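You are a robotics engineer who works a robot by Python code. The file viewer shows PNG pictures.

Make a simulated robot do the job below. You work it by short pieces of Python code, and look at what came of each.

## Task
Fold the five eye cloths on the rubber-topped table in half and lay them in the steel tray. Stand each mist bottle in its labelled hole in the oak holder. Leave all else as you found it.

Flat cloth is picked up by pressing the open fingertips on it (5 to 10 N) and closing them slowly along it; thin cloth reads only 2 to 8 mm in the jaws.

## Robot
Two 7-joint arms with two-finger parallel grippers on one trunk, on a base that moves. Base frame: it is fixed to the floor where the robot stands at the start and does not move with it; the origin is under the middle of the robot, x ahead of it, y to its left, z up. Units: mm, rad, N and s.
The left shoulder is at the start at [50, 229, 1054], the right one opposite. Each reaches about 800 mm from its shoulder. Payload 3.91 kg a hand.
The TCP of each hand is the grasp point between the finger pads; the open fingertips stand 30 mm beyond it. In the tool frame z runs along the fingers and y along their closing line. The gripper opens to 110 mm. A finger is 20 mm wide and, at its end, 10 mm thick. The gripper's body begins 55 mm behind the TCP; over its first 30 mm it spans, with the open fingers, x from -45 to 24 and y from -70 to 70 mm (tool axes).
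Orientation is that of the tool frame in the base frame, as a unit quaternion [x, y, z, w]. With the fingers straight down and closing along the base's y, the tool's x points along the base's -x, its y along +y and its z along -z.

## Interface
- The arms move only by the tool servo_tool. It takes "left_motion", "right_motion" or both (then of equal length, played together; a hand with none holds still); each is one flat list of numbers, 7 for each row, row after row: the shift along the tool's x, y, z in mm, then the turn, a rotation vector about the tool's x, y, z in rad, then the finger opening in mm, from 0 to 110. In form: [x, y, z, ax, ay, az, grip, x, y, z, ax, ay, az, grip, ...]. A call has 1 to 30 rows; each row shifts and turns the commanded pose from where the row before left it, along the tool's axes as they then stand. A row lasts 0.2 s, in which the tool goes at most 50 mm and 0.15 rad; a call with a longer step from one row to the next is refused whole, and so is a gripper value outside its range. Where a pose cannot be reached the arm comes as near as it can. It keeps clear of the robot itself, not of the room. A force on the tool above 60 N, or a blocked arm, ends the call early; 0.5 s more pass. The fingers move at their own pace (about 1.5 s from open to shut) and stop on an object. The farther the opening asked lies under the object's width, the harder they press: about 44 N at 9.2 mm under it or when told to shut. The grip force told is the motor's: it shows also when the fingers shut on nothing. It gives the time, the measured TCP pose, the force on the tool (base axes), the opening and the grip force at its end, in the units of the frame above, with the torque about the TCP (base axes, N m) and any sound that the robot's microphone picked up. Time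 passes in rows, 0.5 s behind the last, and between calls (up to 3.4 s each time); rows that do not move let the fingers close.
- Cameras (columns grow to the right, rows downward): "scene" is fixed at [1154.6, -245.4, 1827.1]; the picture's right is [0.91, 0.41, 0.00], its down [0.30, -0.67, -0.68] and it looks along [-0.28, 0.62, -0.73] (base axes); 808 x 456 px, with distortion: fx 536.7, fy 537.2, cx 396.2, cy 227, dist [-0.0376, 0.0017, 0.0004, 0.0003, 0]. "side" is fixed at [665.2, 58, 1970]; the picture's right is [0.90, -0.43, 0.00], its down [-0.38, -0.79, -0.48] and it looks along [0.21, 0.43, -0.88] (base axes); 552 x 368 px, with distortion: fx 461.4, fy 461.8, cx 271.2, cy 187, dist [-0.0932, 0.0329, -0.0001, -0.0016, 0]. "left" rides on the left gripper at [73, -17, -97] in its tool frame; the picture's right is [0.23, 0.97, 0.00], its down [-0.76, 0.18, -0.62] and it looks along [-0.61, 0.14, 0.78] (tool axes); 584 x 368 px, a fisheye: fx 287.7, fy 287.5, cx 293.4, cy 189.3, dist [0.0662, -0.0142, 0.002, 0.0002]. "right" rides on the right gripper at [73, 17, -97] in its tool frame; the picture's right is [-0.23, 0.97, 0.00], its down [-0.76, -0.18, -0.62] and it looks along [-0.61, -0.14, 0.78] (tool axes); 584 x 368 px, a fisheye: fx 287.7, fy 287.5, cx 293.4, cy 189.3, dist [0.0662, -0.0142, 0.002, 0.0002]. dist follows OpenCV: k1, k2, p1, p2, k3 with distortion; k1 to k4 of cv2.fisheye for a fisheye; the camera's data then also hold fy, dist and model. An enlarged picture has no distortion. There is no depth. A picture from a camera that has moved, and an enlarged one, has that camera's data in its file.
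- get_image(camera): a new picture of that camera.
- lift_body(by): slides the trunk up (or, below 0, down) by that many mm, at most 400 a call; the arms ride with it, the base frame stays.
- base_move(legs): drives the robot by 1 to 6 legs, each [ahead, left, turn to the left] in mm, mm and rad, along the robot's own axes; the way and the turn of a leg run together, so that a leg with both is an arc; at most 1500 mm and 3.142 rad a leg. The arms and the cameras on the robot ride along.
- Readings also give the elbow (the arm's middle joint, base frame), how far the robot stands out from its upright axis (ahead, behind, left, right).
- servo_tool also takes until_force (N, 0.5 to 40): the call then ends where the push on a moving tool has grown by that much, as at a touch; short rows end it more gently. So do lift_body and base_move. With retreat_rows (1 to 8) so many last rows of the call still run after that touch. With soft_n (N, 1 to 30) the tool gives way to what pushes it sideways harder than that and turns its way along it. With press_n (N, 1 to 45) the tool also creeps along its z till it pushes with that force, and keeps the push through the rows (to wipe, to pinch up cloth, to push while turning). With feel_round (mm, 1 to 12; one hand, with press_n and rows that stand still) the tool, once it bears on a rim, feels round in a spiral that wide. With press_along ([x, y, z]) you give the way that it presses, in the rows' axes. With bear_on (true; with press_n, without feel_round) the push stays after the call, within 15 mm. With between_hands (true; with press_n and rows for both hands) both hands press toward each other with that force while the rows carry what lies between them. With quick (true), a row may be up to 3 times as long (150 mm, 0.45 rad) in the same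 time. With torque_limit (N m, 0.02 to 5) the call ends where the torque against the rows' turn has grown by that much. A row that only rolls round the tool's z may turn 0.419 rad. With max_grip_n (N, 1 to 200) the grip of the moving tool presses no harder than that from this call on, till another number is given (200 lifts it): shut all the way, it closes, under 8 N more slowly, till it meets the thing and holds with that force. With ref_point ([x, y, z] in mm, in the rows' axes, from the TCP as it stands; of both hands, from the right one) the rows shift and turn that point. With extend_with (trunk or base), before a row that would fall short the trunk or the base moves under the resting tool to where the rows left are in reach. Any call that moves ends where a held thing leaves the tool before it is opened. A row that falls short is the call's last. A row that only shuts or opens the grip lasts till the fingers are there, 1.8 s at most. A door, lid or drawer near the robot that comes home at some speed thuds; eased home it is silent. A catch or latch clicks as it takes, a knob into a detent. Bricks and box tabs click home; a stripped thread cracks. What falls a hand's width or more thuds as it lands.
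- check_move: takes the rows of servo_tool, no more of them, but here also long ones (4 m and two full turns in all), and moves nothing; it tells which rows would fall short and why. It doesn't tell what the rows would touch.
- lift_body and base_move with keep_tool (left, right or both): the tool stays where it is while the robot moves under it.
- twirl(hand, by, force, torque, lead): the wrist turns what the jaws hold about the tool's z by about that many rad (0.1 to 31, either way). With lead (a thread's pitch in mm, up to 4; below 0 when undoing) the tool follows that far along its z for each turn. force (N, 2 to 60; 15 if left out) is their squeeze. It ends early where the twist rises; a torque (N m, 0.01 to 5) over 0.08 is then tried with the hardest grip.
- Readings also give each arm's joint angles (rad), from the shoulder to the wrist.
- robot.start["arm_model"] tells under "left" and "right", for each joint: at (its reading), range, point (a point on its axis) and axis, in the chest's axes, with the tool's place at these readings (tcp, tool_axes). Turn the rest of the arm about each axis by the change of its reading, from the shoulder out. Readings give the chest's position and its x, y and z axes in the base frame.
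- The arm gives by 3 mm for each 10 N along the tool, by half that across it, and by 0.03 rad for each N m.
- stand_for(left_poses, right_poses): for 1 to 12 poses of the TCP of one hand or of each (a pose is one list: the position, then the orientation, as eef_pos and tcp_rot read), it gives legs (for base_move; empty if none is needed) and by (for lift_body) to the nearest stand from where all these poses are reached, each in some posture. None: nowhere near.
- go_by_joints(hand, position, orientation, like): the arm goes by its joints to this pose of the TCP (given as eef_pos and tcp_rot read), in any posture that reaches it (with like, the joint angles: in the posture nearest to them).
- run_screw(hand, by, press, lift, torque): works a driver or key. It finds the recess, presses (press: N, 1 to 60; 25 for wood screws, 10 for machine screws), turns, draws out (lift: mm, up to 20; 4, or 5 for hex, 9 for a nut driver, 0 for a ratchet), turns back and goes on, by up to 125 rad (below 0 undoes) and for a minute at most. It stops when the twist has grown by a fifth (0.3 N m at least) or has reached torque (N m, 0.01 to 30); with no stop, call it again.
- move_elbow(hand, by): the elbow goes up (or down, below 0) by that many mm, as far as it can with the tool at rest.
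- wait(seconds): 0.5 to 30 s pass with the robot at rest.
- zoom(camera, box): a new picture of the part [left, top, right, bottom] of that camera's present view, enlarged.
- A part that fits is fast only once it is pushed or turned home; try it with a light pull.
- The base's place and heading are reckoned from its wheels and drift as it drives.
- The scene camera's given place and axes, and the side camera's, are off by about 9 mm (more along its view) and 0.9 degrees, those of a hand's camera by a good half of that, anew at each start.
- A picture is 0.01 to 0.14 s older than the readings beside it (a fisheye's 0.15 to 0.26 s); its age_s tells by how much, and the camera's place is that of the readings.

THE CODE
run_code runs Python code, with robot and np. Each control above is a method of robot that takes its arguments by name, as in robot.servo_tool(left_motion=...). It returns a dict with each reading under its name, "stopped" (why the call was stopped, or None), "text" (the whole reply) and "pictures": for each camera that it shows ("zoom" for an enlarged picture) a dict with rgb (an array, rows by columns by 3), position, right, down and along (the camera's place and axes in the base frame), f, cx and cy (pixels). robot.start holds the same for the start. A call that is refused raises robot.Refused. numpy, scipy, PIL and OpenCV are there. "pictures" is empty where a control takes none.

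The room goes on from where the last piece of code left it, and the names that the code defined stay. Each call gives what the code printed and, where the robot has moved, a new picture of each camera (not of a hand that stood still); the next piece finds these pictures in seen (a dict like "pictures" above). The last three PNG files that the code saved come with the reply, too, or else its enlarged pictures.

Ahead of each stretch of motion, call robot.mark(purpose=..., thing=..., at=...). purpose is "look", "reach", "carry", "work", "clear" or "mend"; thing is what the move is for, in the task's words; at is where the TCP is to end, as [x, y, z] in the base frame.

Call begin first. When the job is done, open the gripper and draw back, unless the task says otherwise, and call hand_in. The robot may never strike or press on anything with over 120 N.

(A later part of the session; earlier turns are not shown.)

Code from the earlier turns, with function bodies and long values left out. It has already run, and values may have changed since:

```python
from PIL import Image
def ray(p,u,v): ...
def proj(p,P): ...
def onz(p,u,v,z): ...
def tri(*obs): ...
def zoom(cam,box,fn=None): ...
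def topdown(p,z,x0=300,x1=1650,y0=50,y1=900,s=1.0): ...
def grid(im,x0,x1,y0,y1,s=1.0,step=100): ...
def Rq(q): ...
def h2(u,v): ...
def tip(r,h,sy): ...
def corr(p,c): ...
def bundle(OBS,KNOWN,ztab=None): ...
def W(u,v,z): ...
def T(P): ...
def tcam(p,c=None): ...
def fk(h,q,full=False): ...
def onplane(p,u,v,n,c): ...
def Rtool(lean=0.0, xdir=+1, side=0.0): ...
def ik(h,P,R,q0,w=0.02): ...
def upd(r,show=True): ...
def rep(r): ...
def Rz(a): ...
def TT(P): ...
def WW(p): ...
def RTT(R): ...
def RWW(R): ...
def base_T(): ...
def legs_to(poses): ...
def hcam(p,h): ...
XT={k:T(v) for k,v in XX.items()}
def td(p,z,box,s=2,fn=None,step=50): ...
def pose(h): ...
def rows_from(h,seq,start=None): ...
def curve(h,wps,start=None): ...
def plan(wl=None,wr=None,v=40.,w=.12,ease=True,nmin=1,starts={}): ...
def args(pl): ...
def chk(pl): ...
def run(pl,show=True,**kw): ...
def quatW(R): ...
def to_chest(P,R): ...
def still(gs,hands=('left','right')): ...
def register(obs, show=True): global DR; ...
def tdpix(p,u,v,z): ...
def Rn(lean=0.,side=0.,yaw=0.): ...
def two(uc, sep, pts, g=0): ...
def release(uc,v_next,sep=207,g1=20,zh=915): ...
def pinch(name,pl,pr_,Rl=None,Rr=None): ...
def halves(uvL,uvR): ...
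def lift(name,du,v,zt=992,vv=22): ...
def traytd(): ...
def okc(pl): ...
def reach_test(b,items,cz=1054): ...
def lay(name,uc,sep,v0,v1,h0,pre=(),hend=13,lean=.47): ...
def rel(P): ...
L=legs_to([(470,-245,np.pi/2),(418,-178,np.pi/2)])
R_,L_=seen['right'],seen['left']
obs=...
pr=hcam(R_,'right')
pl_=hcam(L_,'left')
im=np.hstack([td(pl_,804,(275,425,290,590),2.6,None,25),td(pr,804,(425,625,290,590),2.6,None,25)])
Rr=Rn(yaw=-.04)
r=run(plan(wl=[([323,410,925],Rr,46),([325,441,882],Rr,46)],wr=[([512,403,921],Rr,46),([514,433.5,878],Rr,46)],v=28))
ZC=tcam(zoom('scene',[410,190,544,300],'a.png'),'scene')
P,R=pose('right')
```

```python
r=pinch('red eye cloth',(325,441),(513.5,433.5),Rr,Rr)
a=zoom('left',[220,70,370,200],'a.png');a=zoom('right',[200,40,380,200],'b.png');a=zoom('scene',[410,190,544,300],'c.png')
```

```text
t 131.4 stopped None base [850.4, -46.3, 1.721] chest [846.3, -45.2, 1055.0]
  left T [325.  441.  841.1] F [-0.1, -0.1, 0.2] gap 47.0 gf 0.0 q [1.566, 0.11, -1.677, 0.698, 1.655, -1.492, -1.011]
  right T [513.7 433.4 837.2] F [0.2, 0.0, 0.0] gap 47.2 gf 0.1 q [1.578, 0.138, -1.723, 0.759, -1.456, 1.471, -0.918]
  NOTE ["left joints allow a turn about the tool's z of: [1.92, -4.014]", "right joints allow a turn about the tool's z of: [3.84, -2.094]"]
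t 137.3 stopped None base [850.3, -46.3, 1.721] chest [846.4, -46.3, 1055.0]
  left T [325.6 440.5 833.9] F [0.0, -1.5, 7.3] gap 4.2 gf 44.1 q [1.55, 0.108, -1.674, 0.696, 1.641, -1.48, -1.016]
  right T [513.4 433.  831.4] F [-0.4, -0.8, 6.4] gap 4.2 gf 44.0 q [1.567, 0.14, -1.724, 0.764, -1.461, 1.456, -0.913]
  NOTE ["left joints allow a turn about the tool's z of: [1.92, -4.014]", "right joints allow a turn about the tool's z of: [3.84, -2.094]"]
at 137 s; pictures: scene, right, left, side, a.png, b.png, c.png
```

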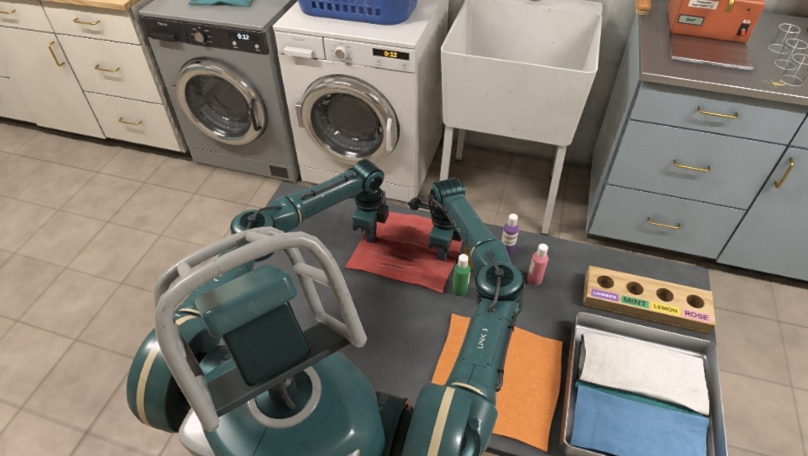

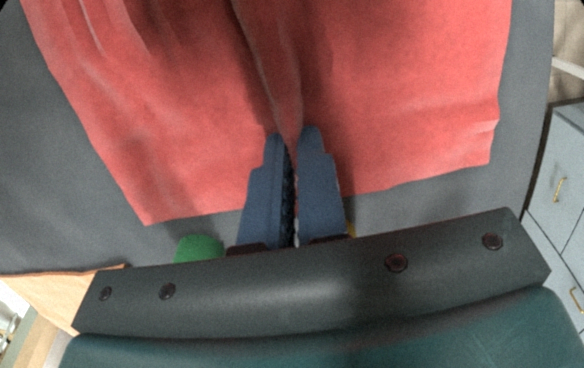

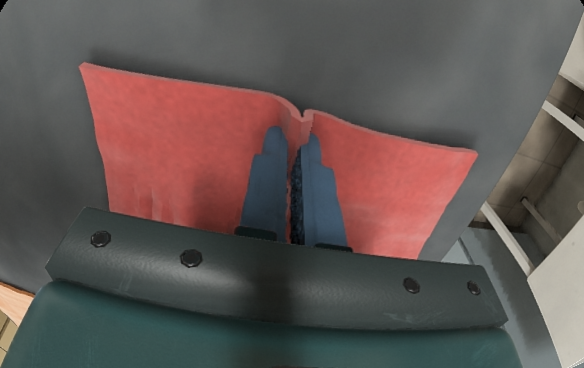

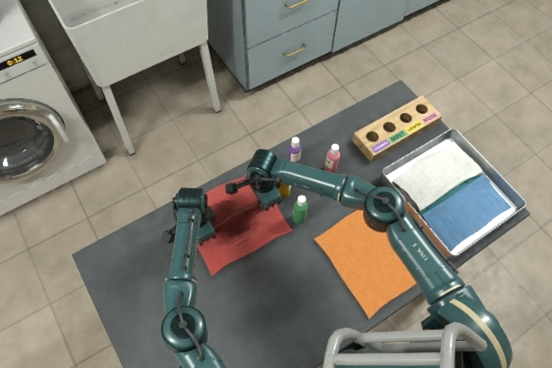

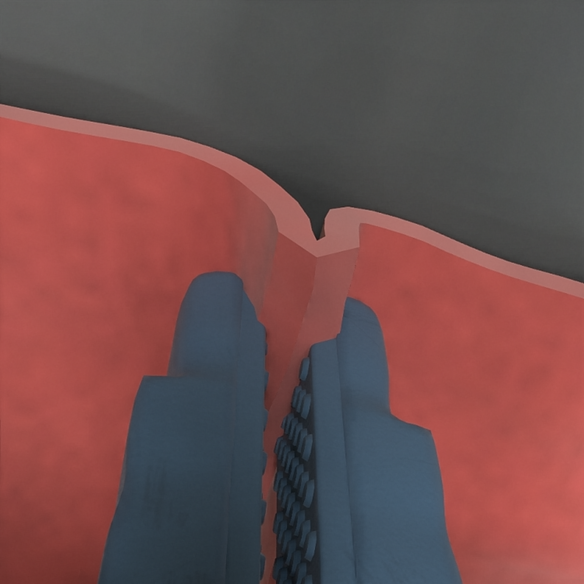

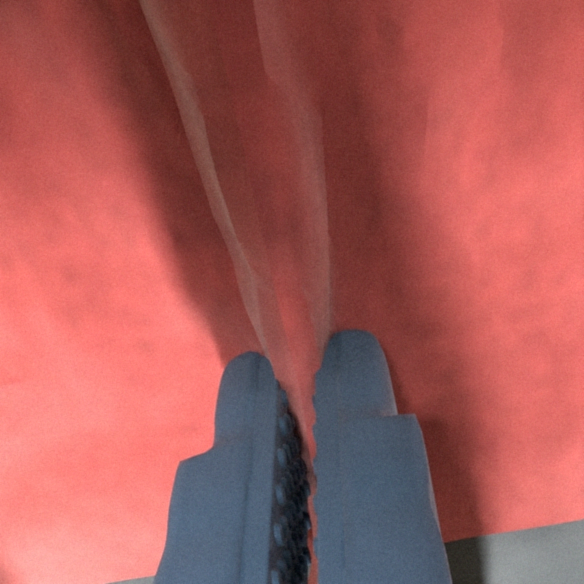

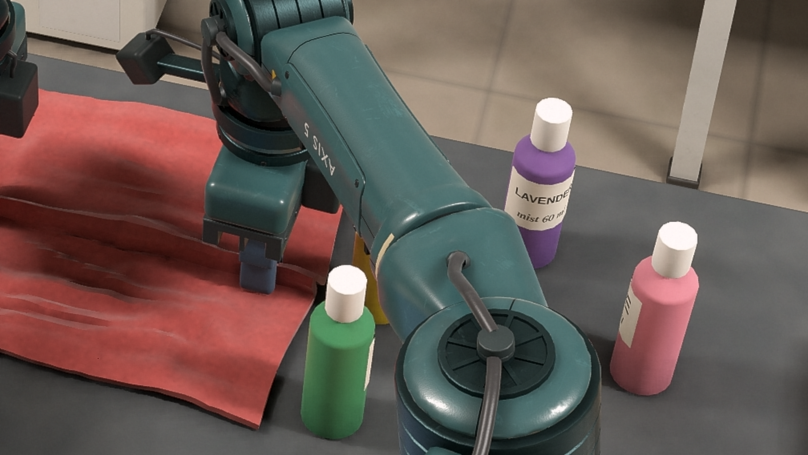

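```python
halves([(79,67),(477,153)],[(145,226),(489,164)])
(Pl,Rl),(Pr,Rr_)=pose('left'),pose('right');c=(Pl+Pr)/2;SEP=np.linalg.norm((Pl-Pr)[:2]);print(SEP)
def mk(P,s,dz):
    return [(np.r_[P[:2]+[-7,0],898+dz],None,0),(np.r_[P[:2]+[-22,-8],965+dz],None,0),([c[0]-28+s*SEP/2,375,1015+dz],Rn(),0),([c[0]-15+s*SEP/2,280,1022+dz],Rn(),0),([c[0]+35+s*SEP/2,205,1022+dz],Rn(),0)]
pl=plan(mk(Pl,-1,2),mk(Pr,1,-2),v=23)
if okc(pl):
    robot.mark(purpose='work',thing='red eye cloth',at=WW([c[0]+35-SEP/2,205,1024]).tolist())
    r=run(pl)
a=zoom('left',[230,30,360,160],'a.png');a=zoom('scene',[330,200,560,360],'b.png')
```

```text
left [array([ -29.5, -109.7]), array([-19.8, 109. ])]
right [array([  29.5, -110.3]), array([ 40.8, 108.7])]
187.9453377979885
CHECK every row is in reach
t 141.4 stopped None base [850.3, -46.3, 1.721] chest [846.4, -45.0, 1053.8]
  left T [ 361.   204.9 1020.2] F [0.2, 0.4, 0.0] gap 4.2 gf 44.2 q [1.93, 0.44, -1.484, 1.803, 1.951, -1.73, -0.152]
  right T [ 548.7  206.2 1016.8] F [-0.3, 0.1, -0.2] gap 4.2 gf 44.5 q [1.957, 0.679, -1.525, 1.911, -1.183, 1.74, -0.305]
  NOTE ["left joints allow a turn about the tool's z of: [2.793, -3.84]", "right joints allow a turn about the tool's z of: [3.84, -2.793]"]
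at 142 s; pictures: scene, right, left, side, a.png, b.png
```

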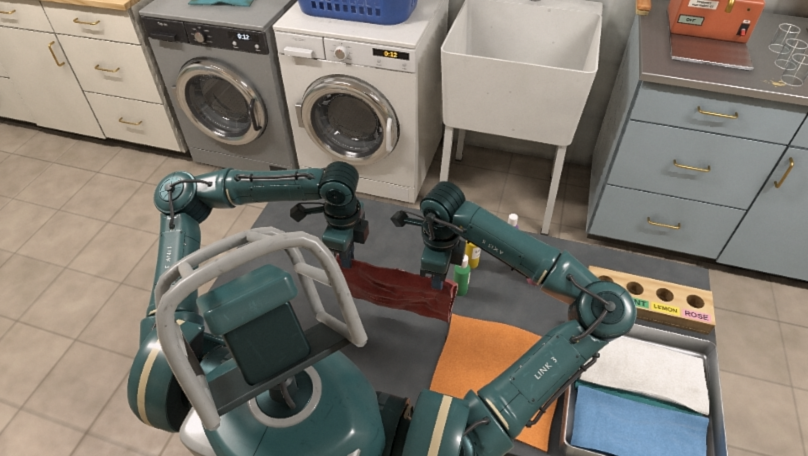

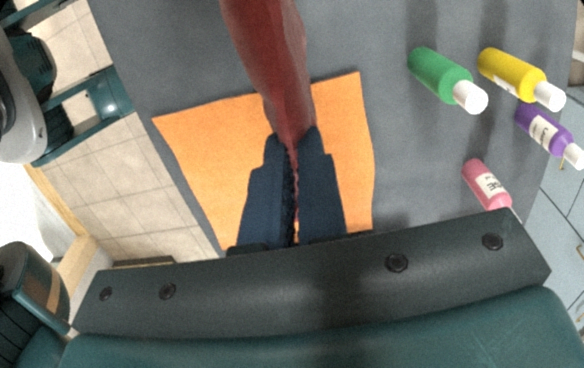

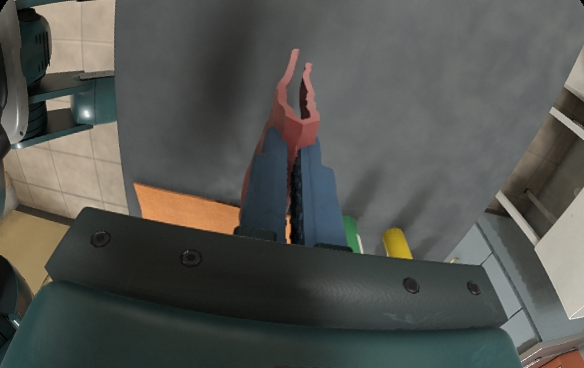

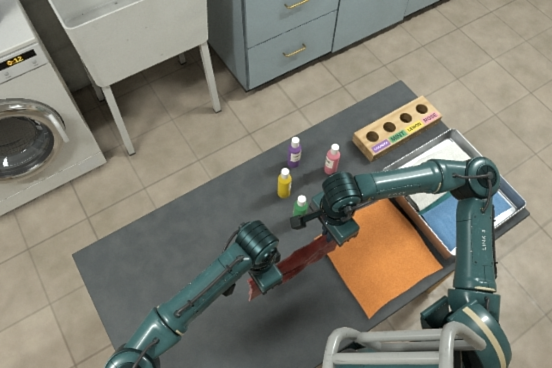

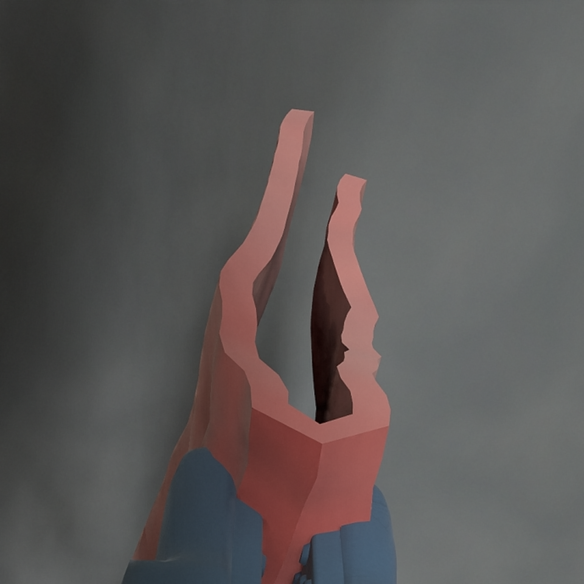

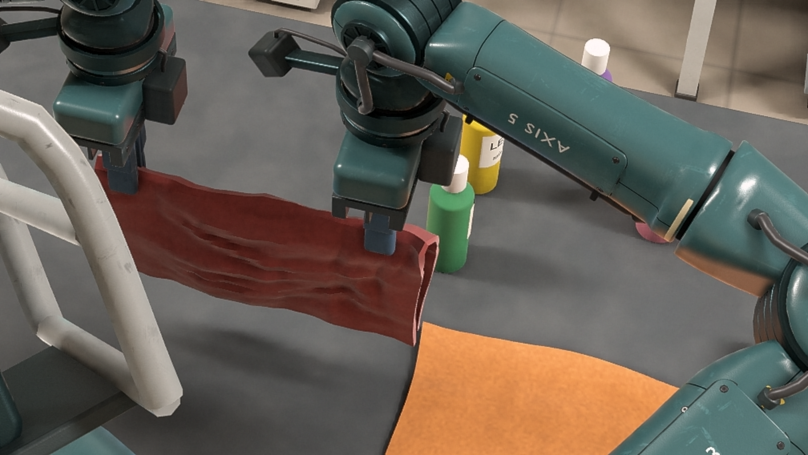

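```python
L=legs_to([(935,-282,np.pi/2)]);print(L)
robot.mark(purpose='carry',thing='red eye cloth',at=WW([888,165,855]).tolist())
r=upd(robot.base_move(legs=L));print(base_T(),r['stands out'])
```

```text
[[-98.07566256923066, -518.2103646806701, 0.004473097956100958]]
t 146.9 stopped None base [1366.2, -62.9, 1.716] chest [1364.8, -65.2, 1054.3]
  left T [ 869.9  105.7 1020.1] F [0.2, 0.2, 0.2] gap 4.2 gf 44.4 q [1.93, 0.44, -1.484, 1.801, 1.951, -1.73, -0.154]
  right T [1057.   106.8 1016.9] F [0.3, 0.0, -0.2] gap 4.2 gf 44.0 q [1.957, 0.677, -1.525, 1.909, -1.183, 1.74, -0.307]
[ 924.2 -278.6    1.6] [440.0, 300.0, 400.0, 470.0]
at 147 s; pictures: scene, right, left, side
```

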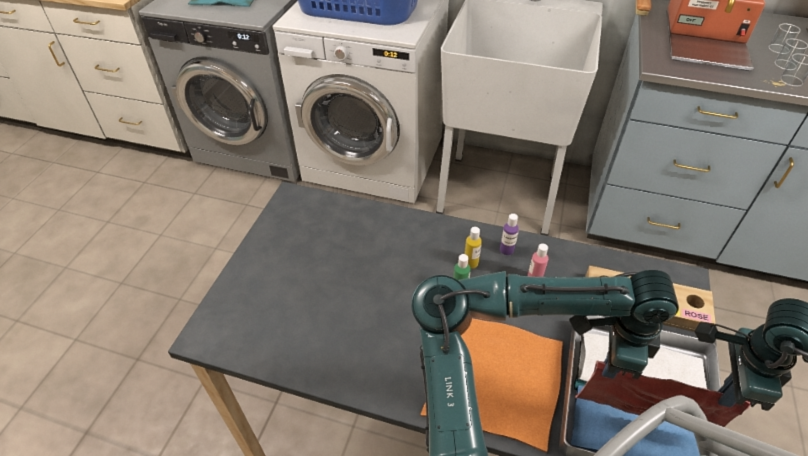

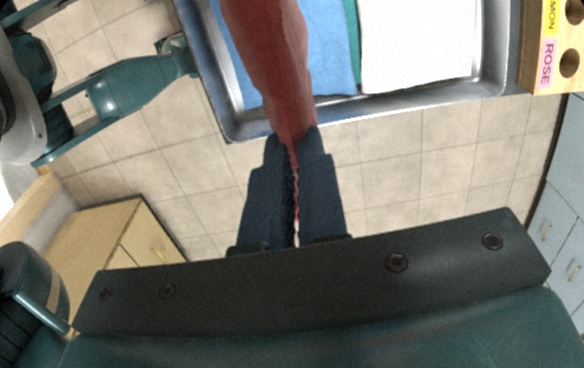

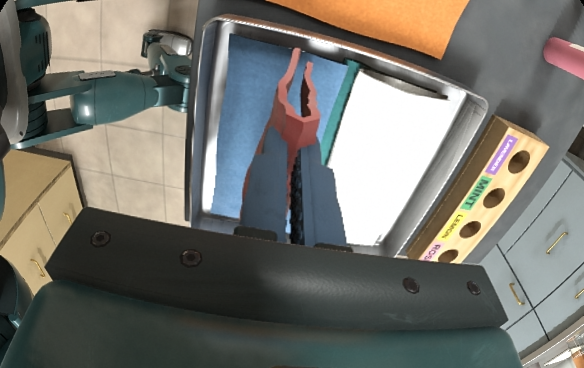

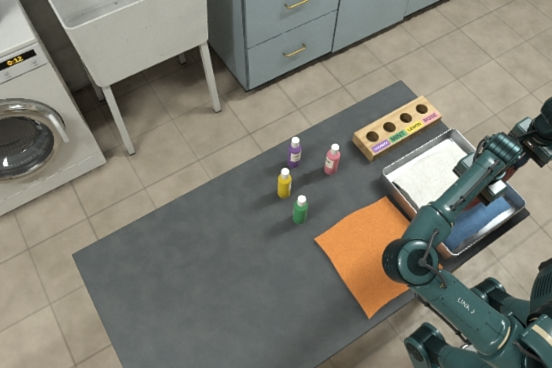

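```python
R_,L_=seen['right'],seen['left']
obs=[('right',R_,(569,66),XT['hole_rose']),('left',L_,(519,162),XT['hole_lav']),('left',L_,(494,197),XT['hole_mint']),('left',L_,(470,229),XT['hole_lemon']),('left',L_,(441,59),XT['or_b'])]
register(obs)
traytd()
pl_=hcam(L_,'left')
for uv in((296,48),(309,62)): print([onz(pl_,*uv,z) for z in(870,880)])
for h in('left','right'): print(pose(h)[0])
a=zoom('left',[200,15,460,130],'b.png')
```

```text
DR [35.2 11.4] -1.4360746538901068 res [ 3.4 -0.6 -0.5  0.2 -2.1 -0.9 -0.6  0.7  0.8  0.5] base [ 937.6 -275.2] 89.68348299055916
[array([853.9, 108.5, 870. ]), array([852.1, 108. , 880. ])]
[array([862.9, 122.1, 870. ]), array([860.8, 121.1, 880. ])]
[ 881.7  108.9 1020.1]
[1068.8  110.7 1016.9]
at 147 s; pictures: a.png, b.png
```

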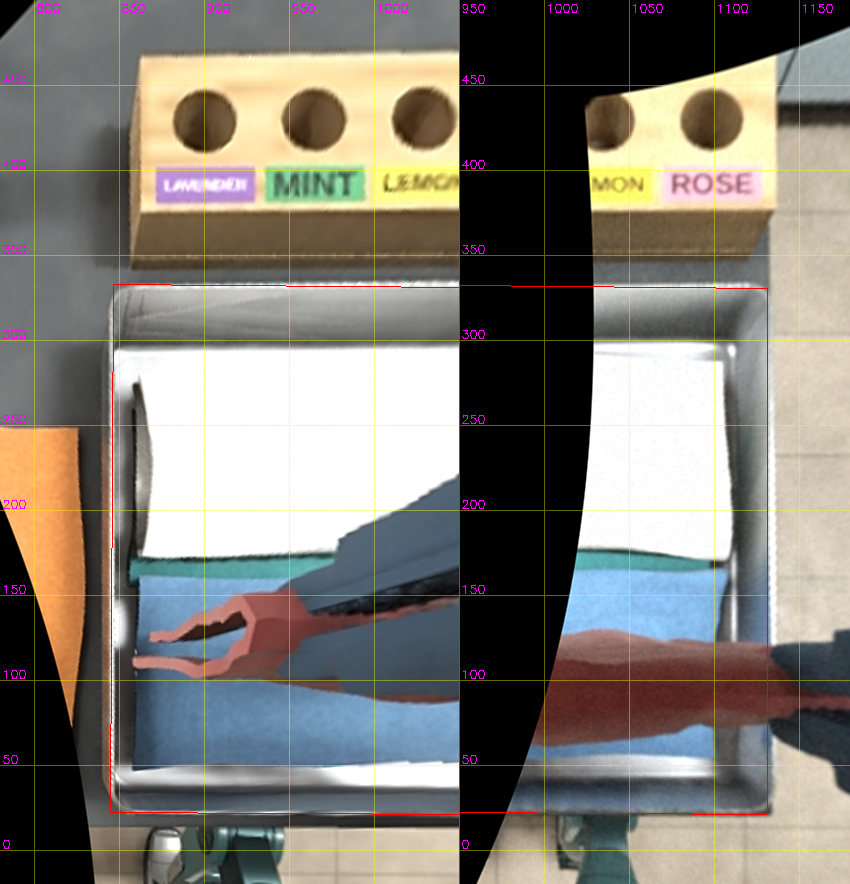

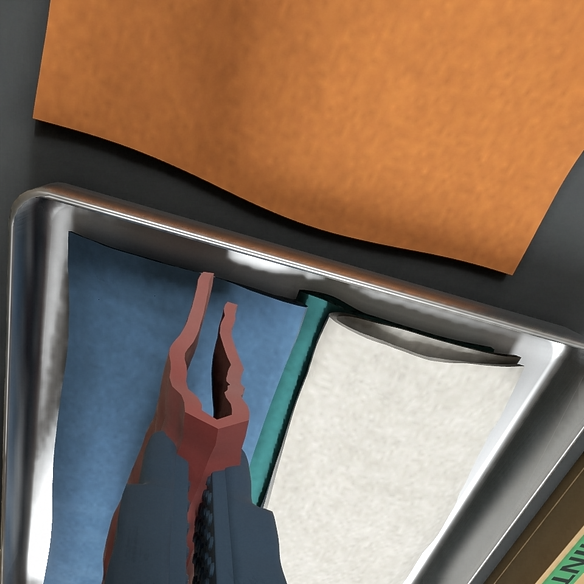

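```python
r=lay('red eye cloth',983,SEP,47,157,810,pre=[(-1,58,982,0)],hend=22)
a=zoom('left',[130,20,400,200],'a.png');a=zoom('right',[100,0,400,220],'b.png');a=zoom('side',[390,130,530,260],'c.png')
```

```text
21
CHECK every row is in reach
t 151.7 stopped None base [1366.3, -62.9, 1.716] chest [1365.2, -65.3, 1054.1]
  left T [889.2 170.2 860.6] F [0.4, -0.2, 0.3] gap 4.2 gf 43.6 q [1.569, 0.262, -1.646, 1.264, 1.986, -1.747, -0.546]
  right T [1077.4  170.   856.4] F [-0.5, 0.0, 0.5] gap 4.0 gf 43.8 q [1.592, 0.501, -1.691, 1.4, -1.168, 1.756, -0.66]
  NOTE ["left joints allow a turn about the tool's z of: [2.443, -3.84]", "right joints allow a turn about the tool's z of: [4.014, -2.269]"]
at 152 s; pictures: scene, right, left, side, a.png, b.png, c.png
```

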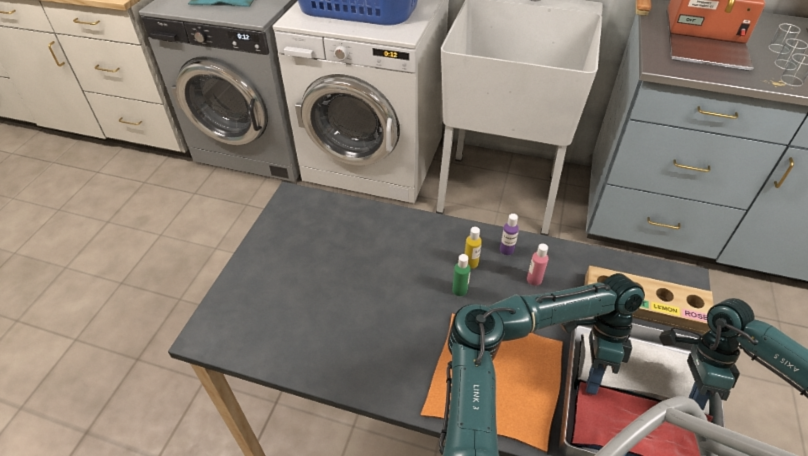

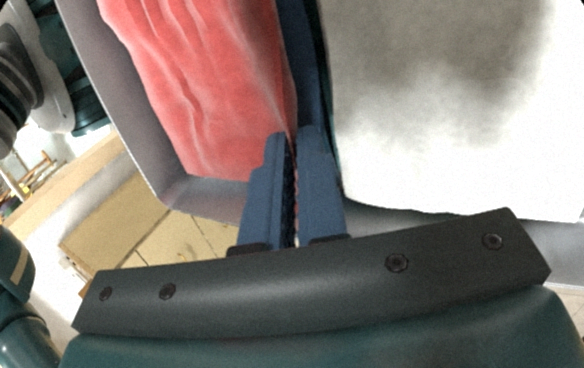

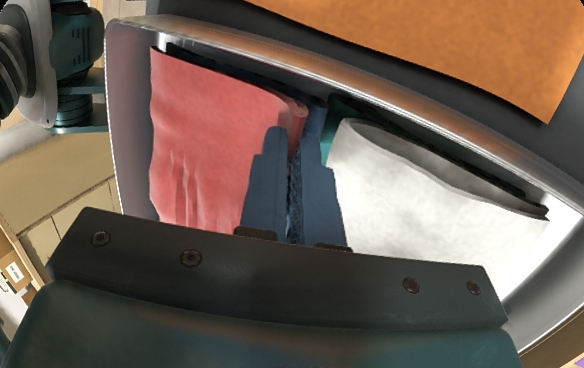

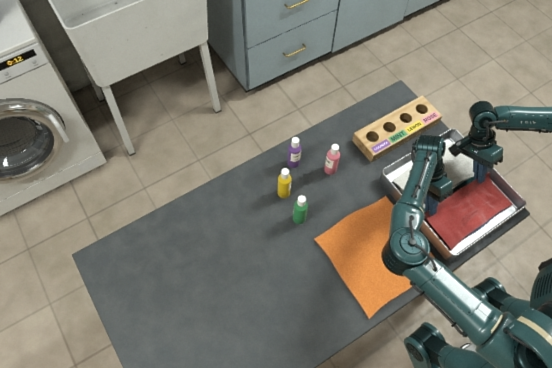

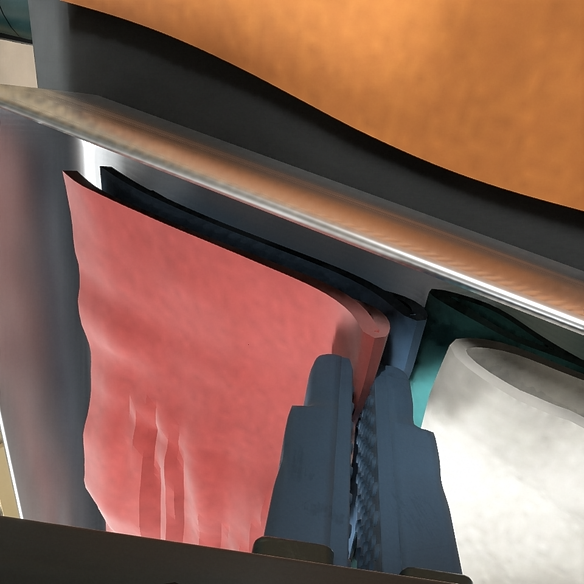

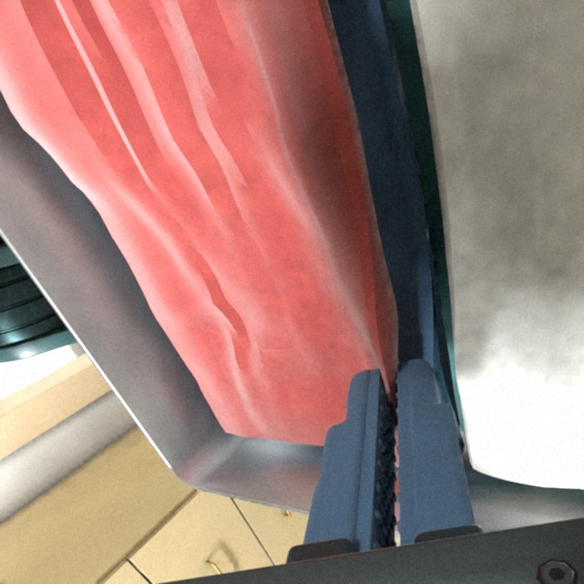

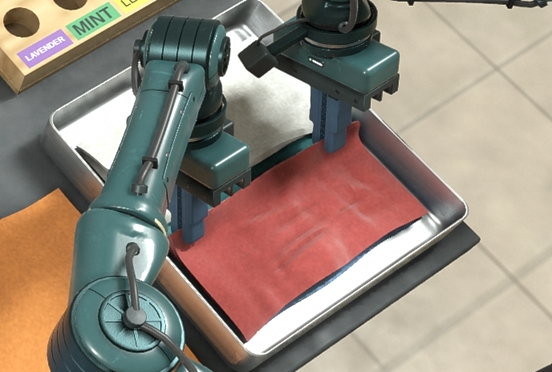

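```python
pl=release(703,149,sep=206,g1=18,zh=915)
if okc(pl):
    robot.mark(purpose='clear',thing='red eye cloth',at=WW([600,149,917]).tolist())
    r=run(pl)
a=zoom('scene',[540,300,760,456],'a.png');a=zoom('side',[370,110,530,270],'b.png')
```

```text
CHECK every row is in reach
t 155.6 stopped None base [1366.3, -62.8, 1.716] chest [1365.3, -65.1, 1054.8]
  left T [599.4 149.6 917.7] F [-0.3, 0.5, 0.3] gap 45.6 gf 0.0 q [1.773, 1.192, -1.646, 1.862, 1.681, -1.66, -0.894]
  right T [806.1 149.6 913. ] F [0.2, -0.3, -0.2] gap 45.4 gf 0.1 q [1.751, -0.166, -1.637, 1.208, -1.363, 1.546, -0.211]
  NOTE ["left joints allow a turn about the tool's z of: [2.094, -3.84]", "right joints allow a turn about the tool's z of: [3.316, -2.793]"]
at 156 s; pictures: scene, right, left, side, a.png, b.png
```

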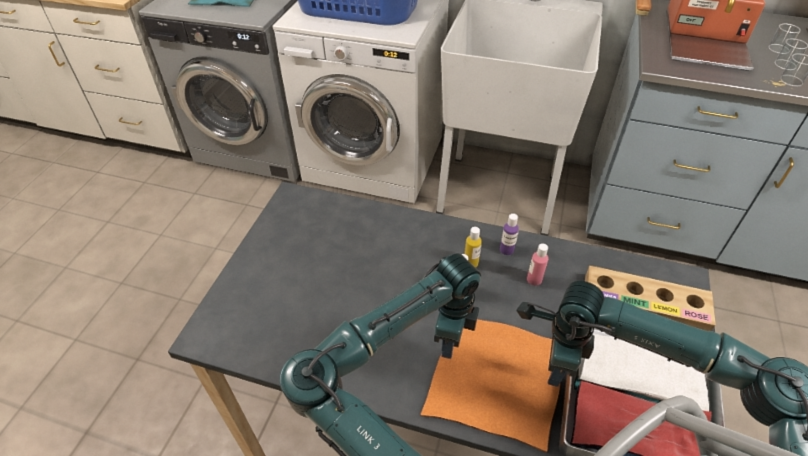

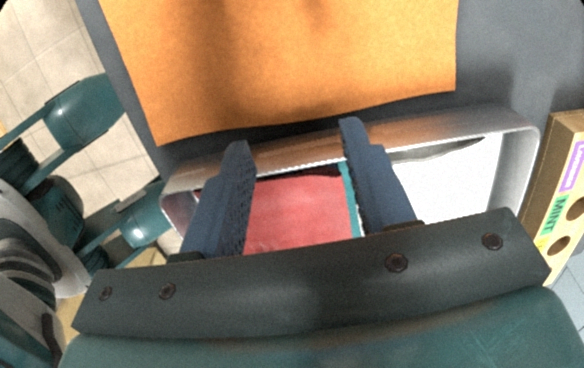

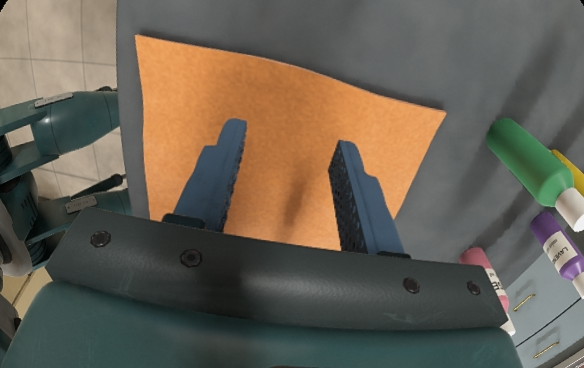

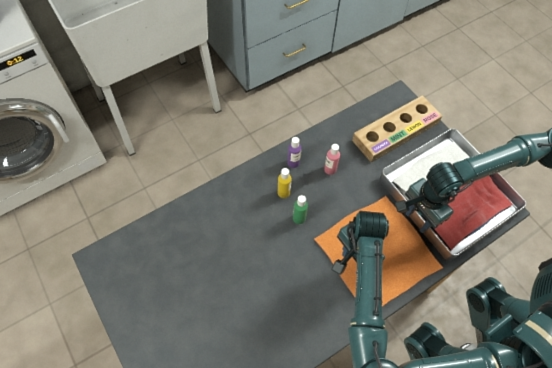

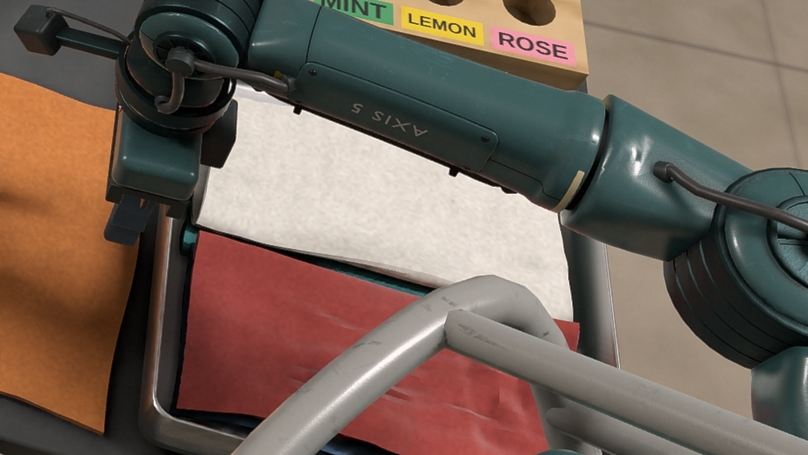

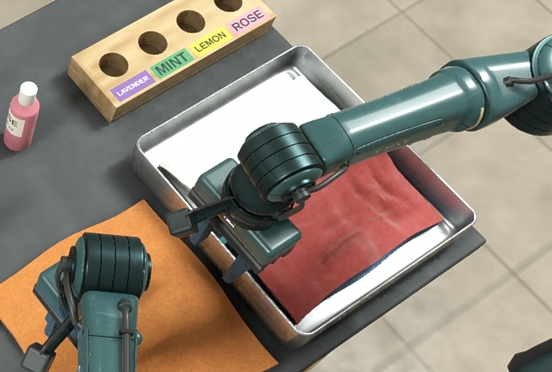

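```python
R_,L_=seen['right'],seen['left']
pr=hcam(R_,'right');pl_=hcam(L_,'left')
for p,uv,k in((pr,(157,146),'or_c'),(pr,(456,90),'or_b'),(pl_,(135,35),'or_d'),(pl_,(446,112),'or_a')): print(k,onz(p,*uv,804),XT[k])
im=np.hstack([td(pl_,804,(550,700,0,300),2.6,None,25),td(pr,804,(700,860,0,300),2.6,None,25)]);Image.fromarray(im).save('c.png')
a=zoom('right',[170,100,520,260],'a.png')
```

```text
or_c [824.   23.3 804. ] [822.8  20.9 804.5]
or_b [828.2 276.  804. ] [826.4 270.6 804.3]
or_d [575.9  26.3 804. ] [572.3  21.4 804.4]
or_a [579.8 279.8 804. ] [578.6 272.1 804.4]
at 156 s; pictures: c.png, a.png
```

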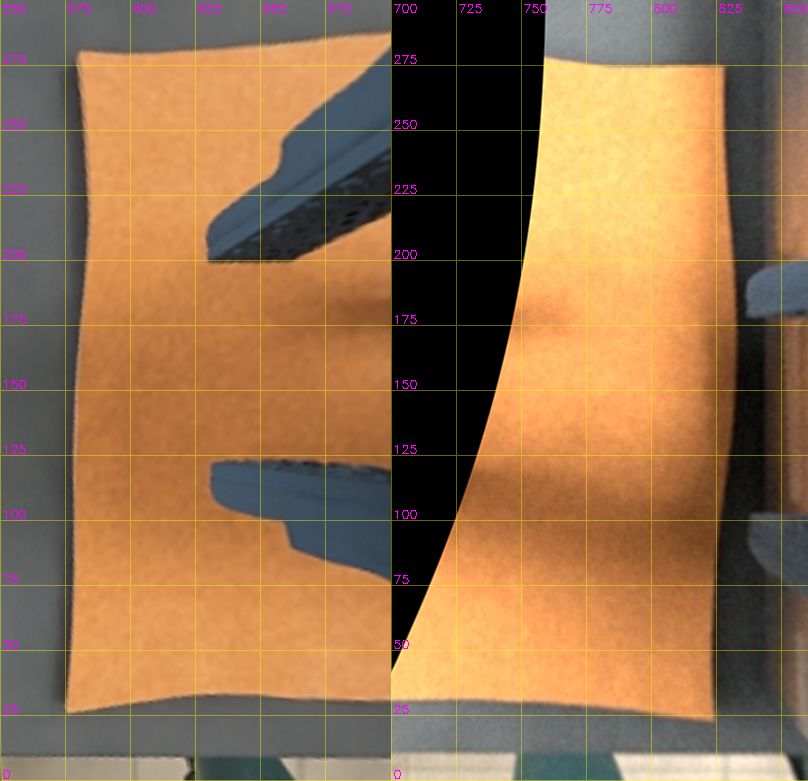

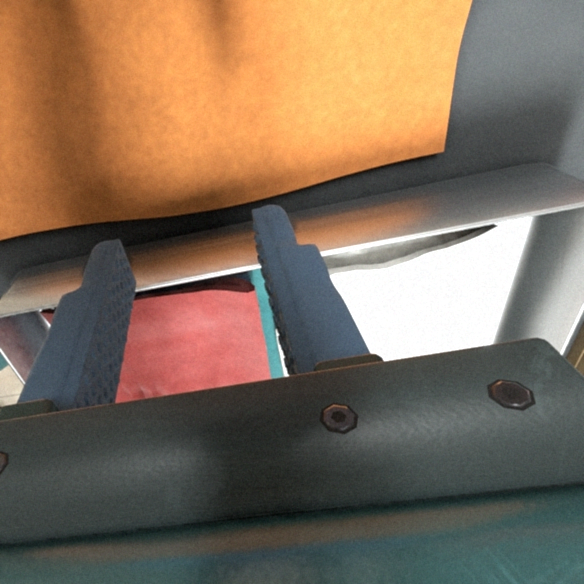

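```python
Ro=Rn(yaw=-.017)
r=pinch('orange eye cloth',(603,155),(807,151),Ro,Ro)
a=zoom('left',[220,70,370,200],'a.png');a=zoom('right',[200,40,380,200],'b.png')
```

```text
t 157.2 stopped None base [1366.3, -62.8, 1.716] chest [1365.2, -65.2, 1054.8]
  left T [603.4 155.1 840.8] F [0.2, 0.0, 0.2] gap 45.6 gf 0.1 q [1.613, 1.178, -1.696, 1.864, 1.559, -1.48, -0.895]
  right T [807.1 151.1 837.5] F [0.2, -0.2, 0.1] gap 45.4 gf 0.0 q [1.63, -0.171, -1.738, 1.223, -1.456, 1.426, -0.178]
  NOTE ["left joints allow a turn about the tool's z of: [2.094, -3.84]", "right joints allow a turn about the tool's z of: [3.142, -2.793]"]
t 165.9 stopped None base [1366.3, -62.8, 1.716] chest [1365.9, -66.0, 1054.4]
  left T [603.6 154.5 835.2] F [0.7, 0.0, 7.6] gap 4.6 gf 28.0 q [1.592, 1.18, -1.693, 1.866, 1.545, -1.464, -0.897]
  right T [807.3 150.3 831.5] F [-0.8, -1.0, 6.6] gap 6.3 gf 8.6 q [1.62, -0.168, -1.747, 1.23, -1.47, 1.408, -0.173]
  NOTE ["left joints allow a turn about the tool's z of: [2.094, -3.84]", "right joints allow a turn about the tool's z of: [3.142, -2.793]"]
at 166 s; pictures: scene, right, left, side, a.png, b.png
```

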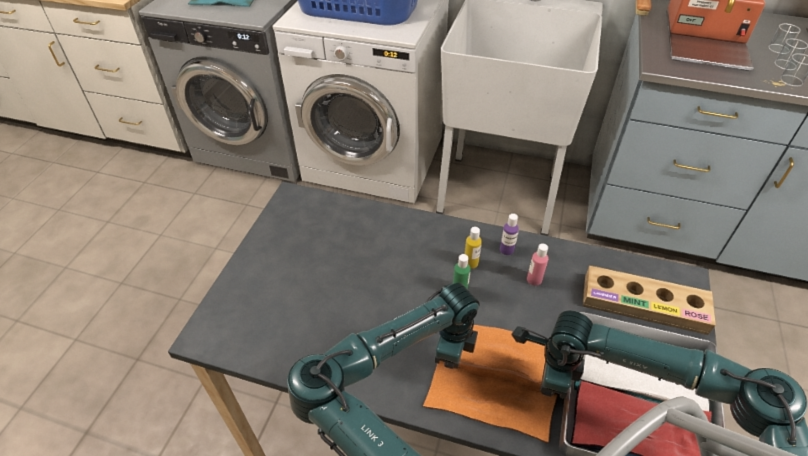

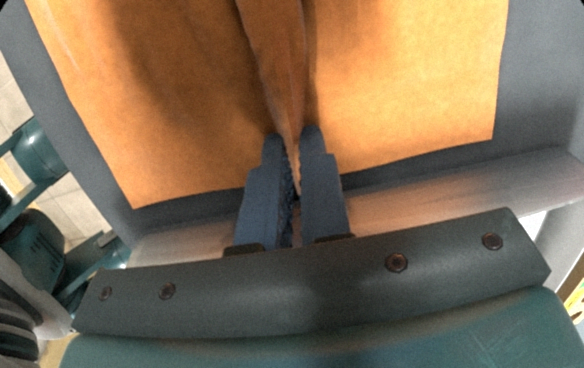

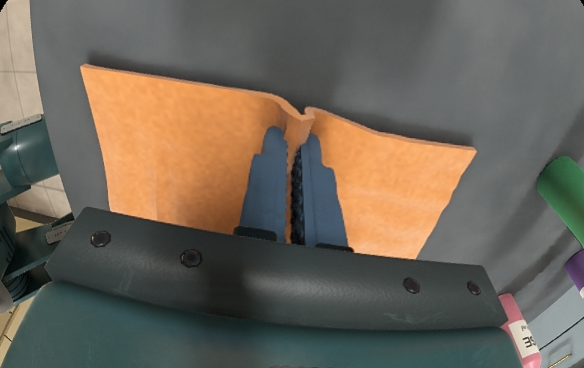

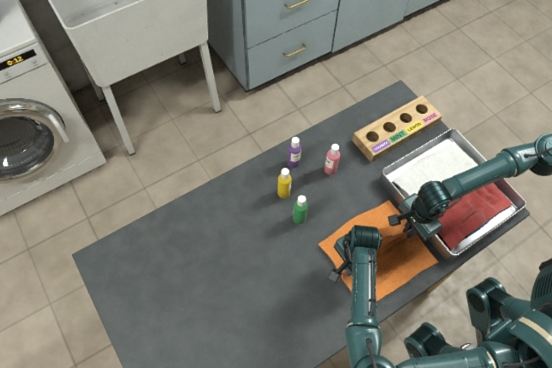

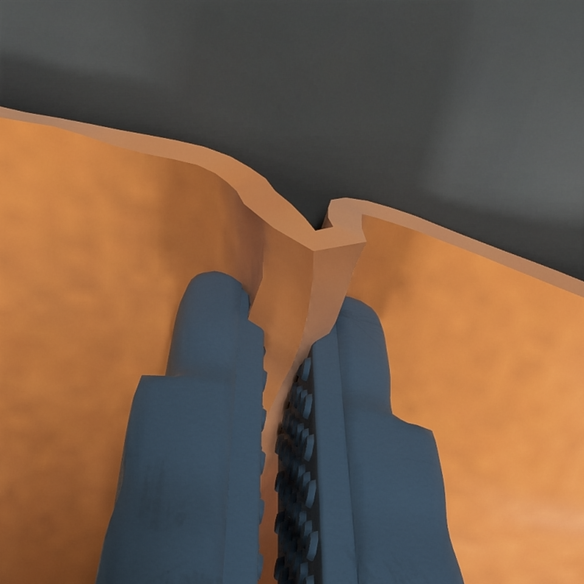

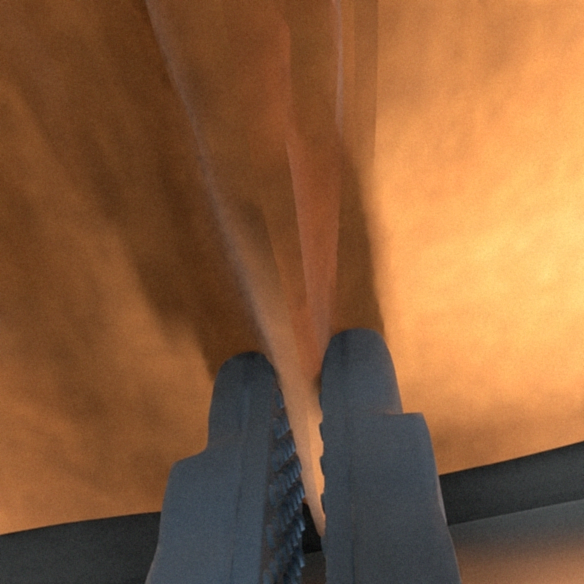

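```python
halves([(81,67),(476,150)],[(133,209),(493,138)])
(Pl,Rl),(Pr,Rr_)=pose('left'),pose('right');c=(Pl+Pr)/2;SEP=np.linalg.norm((Pl-Pr)[:2]);print(SEP)
def mk(P,s,dz):
    return [(np.r_[P[:2]+[-3,0],898+dz],None,0),(np.r_[P[:2]+[-3,2],985+dz],None,0),([c[0]+25+s*SEP/2,168,1020+dz],Rn(),0),([880+s*SEP/2,240,1028+dz],Rn(),0),([980+s*SEP/2,288,1022+dz],Rn(),0)]
pl=plan(mk(Pl,-1,2),mk(Pr,1,-2),v=24)
if okc(pl):
    robot.mark(purpose='carry',thing='orange eye cloth',at=WW([888,170,860]).tolist())
    r=run(pl)
ZC=tcam(zoom('scene',[540,260,760,410],'b.png'),'scene')
```

```text
left [array([ -26.6, -109.9]), array([-23.2, 108.1])]
right [array([  17.6, -108.4]), array([ 19.7, 110.3])]
203.7308273187934
CHECK every row is in reach
t 170.6 stopped None base [1366.3, -62.8, 1.716] chest [1365.4, -65.0, 1053.9]
  left T [ 878.4  289.7 1018.7] F [0.5, -0.1, 0.1] gap 4.4 gf 27.1 q [1.841, 0.136, -1.527, 0.899, 1.735, -1.808, -0.785]
  right T [1082.   289.3 1017. ] F [-0.4, -0.2, 0.0] gap 5.9 gf 7.2 q [1.855, 0.36, -1.564, 1.056, -1.389, 1.801, -0.857]
  NOTE ["left joints allow a turn about the tool's z of: [2.094, -3.84]", "right joints allow a turn about the tool's z of: [3.84, -2.094]"]
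at 171 s; pictures: scene, right, left, side, b.png
```

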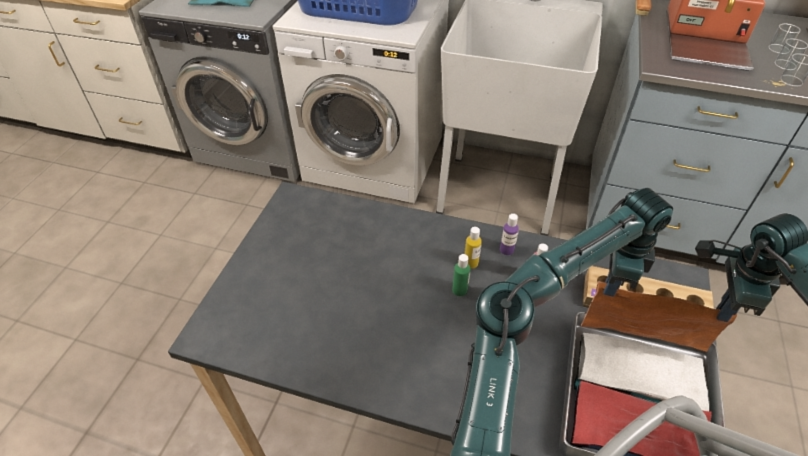

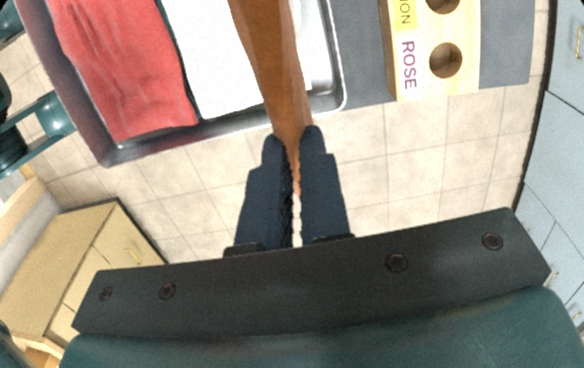

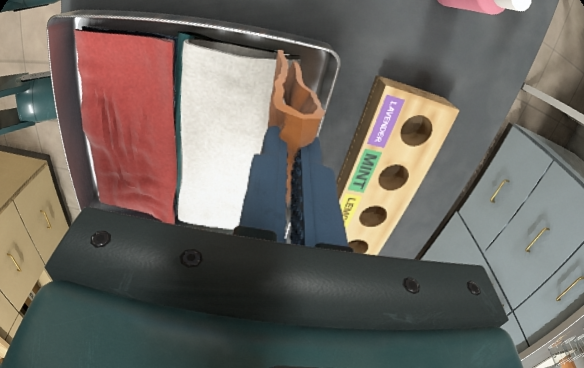

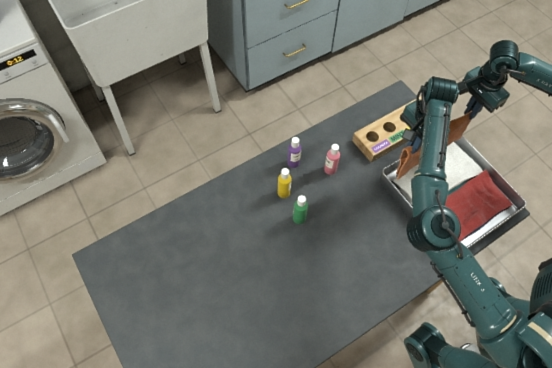

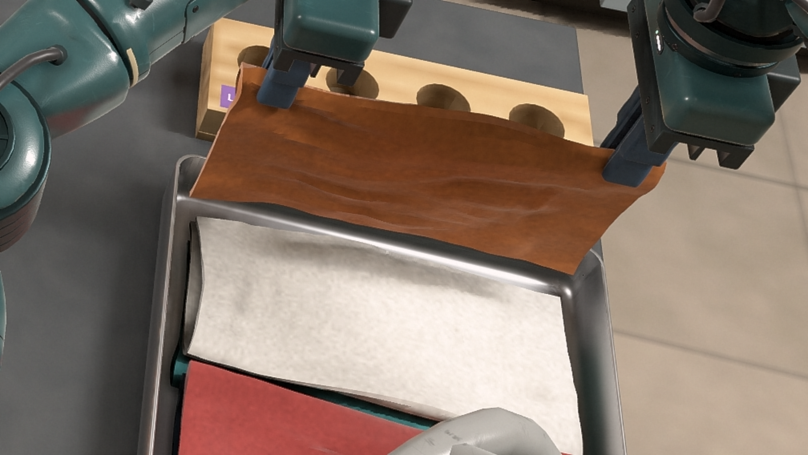

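```python
R_,L_=seen['right'],seen['left'];pr=hcam(R_,'right');pl_=hcam(L_,'left')
print(onz(pr,445,60,836),onz(pl_,416,130,836),onz(pl_,394,176,836))
print('orange corner',tri((ZC,190,196),(pl_,281,51)),onplane(ZC,573,274,[0,1,0],282))
print('white corners',tri((ZC,187,354),(pl_,184,41)))
print('red fold left',tri((ZC,189,362),(pl_,174,39)),'red right',onz(pr,199,124,818))
traytd()
```

```text
[1102.6  440.4  836. ] [906.8 441.7 836. ] [972.1 443.  836. ]
orange corner (array([853.7, 277.8, 867.7]), [2.3, 2.3]) [1099.5  282.   875.7]
white corners (array([868.8, 179.5, 823.9]), [2.7, 2.7])
red fold left (array([868.3, 170.5, 829.2]), [1.4, 1.4]) red right [1125.5  166.4  818. ]
at 171 s; pictures: a.png
```

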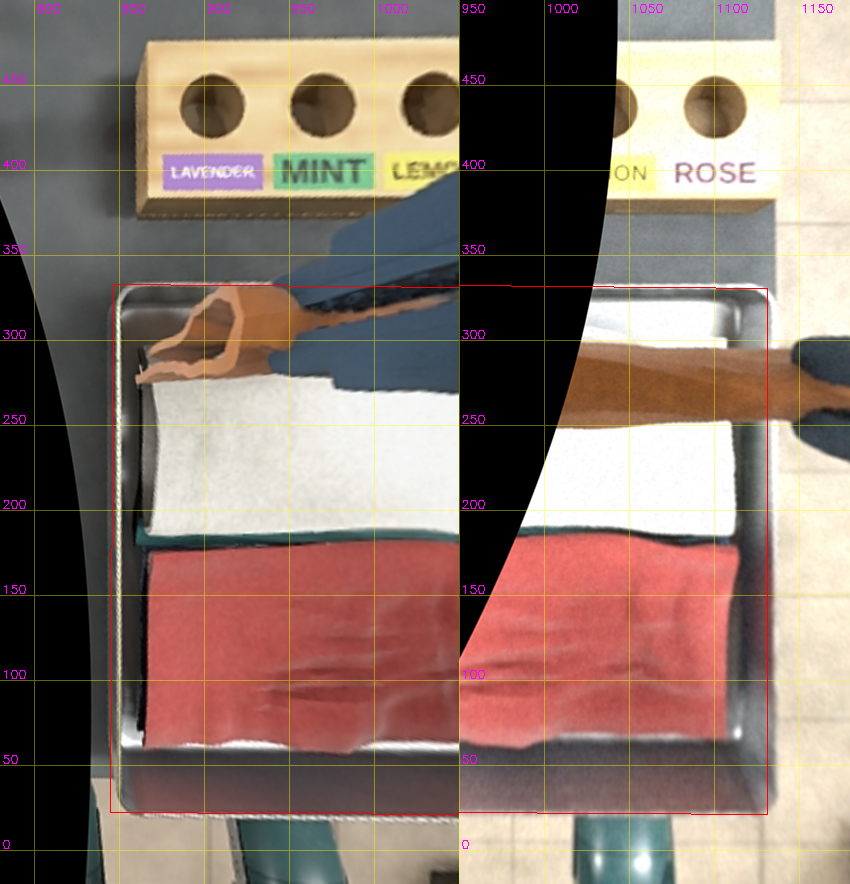

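```python
r=lay('orange eye cloth',991,SEP,307,193,815,pre=[(-2,301,979,0)],hend=23)
a=zoom('left',[200,20,480,200],'a.png');a=zoom('right',[180,0,480,220],'b.png');a=zoom('side',[370,110,530,240],'c.png')
```

```text
18
CHECK every row is in reach
t 176.8 stopped None base [1366.3, -62.8, 1.716] chest [1365.4, -65.0, 1054.4]
  left T [890.  178.5 866.5] F [-0.4, 0.6, 0.1] gap 4.4 gf 27.0 q [1.7, 0.436, -1.768, 1.981, 1.145, -1.395, 0.051]
  right T [1091.6  179.5  863.1] F [0.3, 0.3, 0.1] gap 5.7 gf 6.0 q [1.658, 0.801, -1.745, 2.129, -2.042, 1.342, -0.166]
  NOTE ["left joints allow a turn about the tool's z of: [3.142, -3.491]", "right joints allow a turn about the tool's z of: [3.665, -2.967]"]
at 177 s; pictures: scene, right, left, side, a.png, b.png, c.png
```

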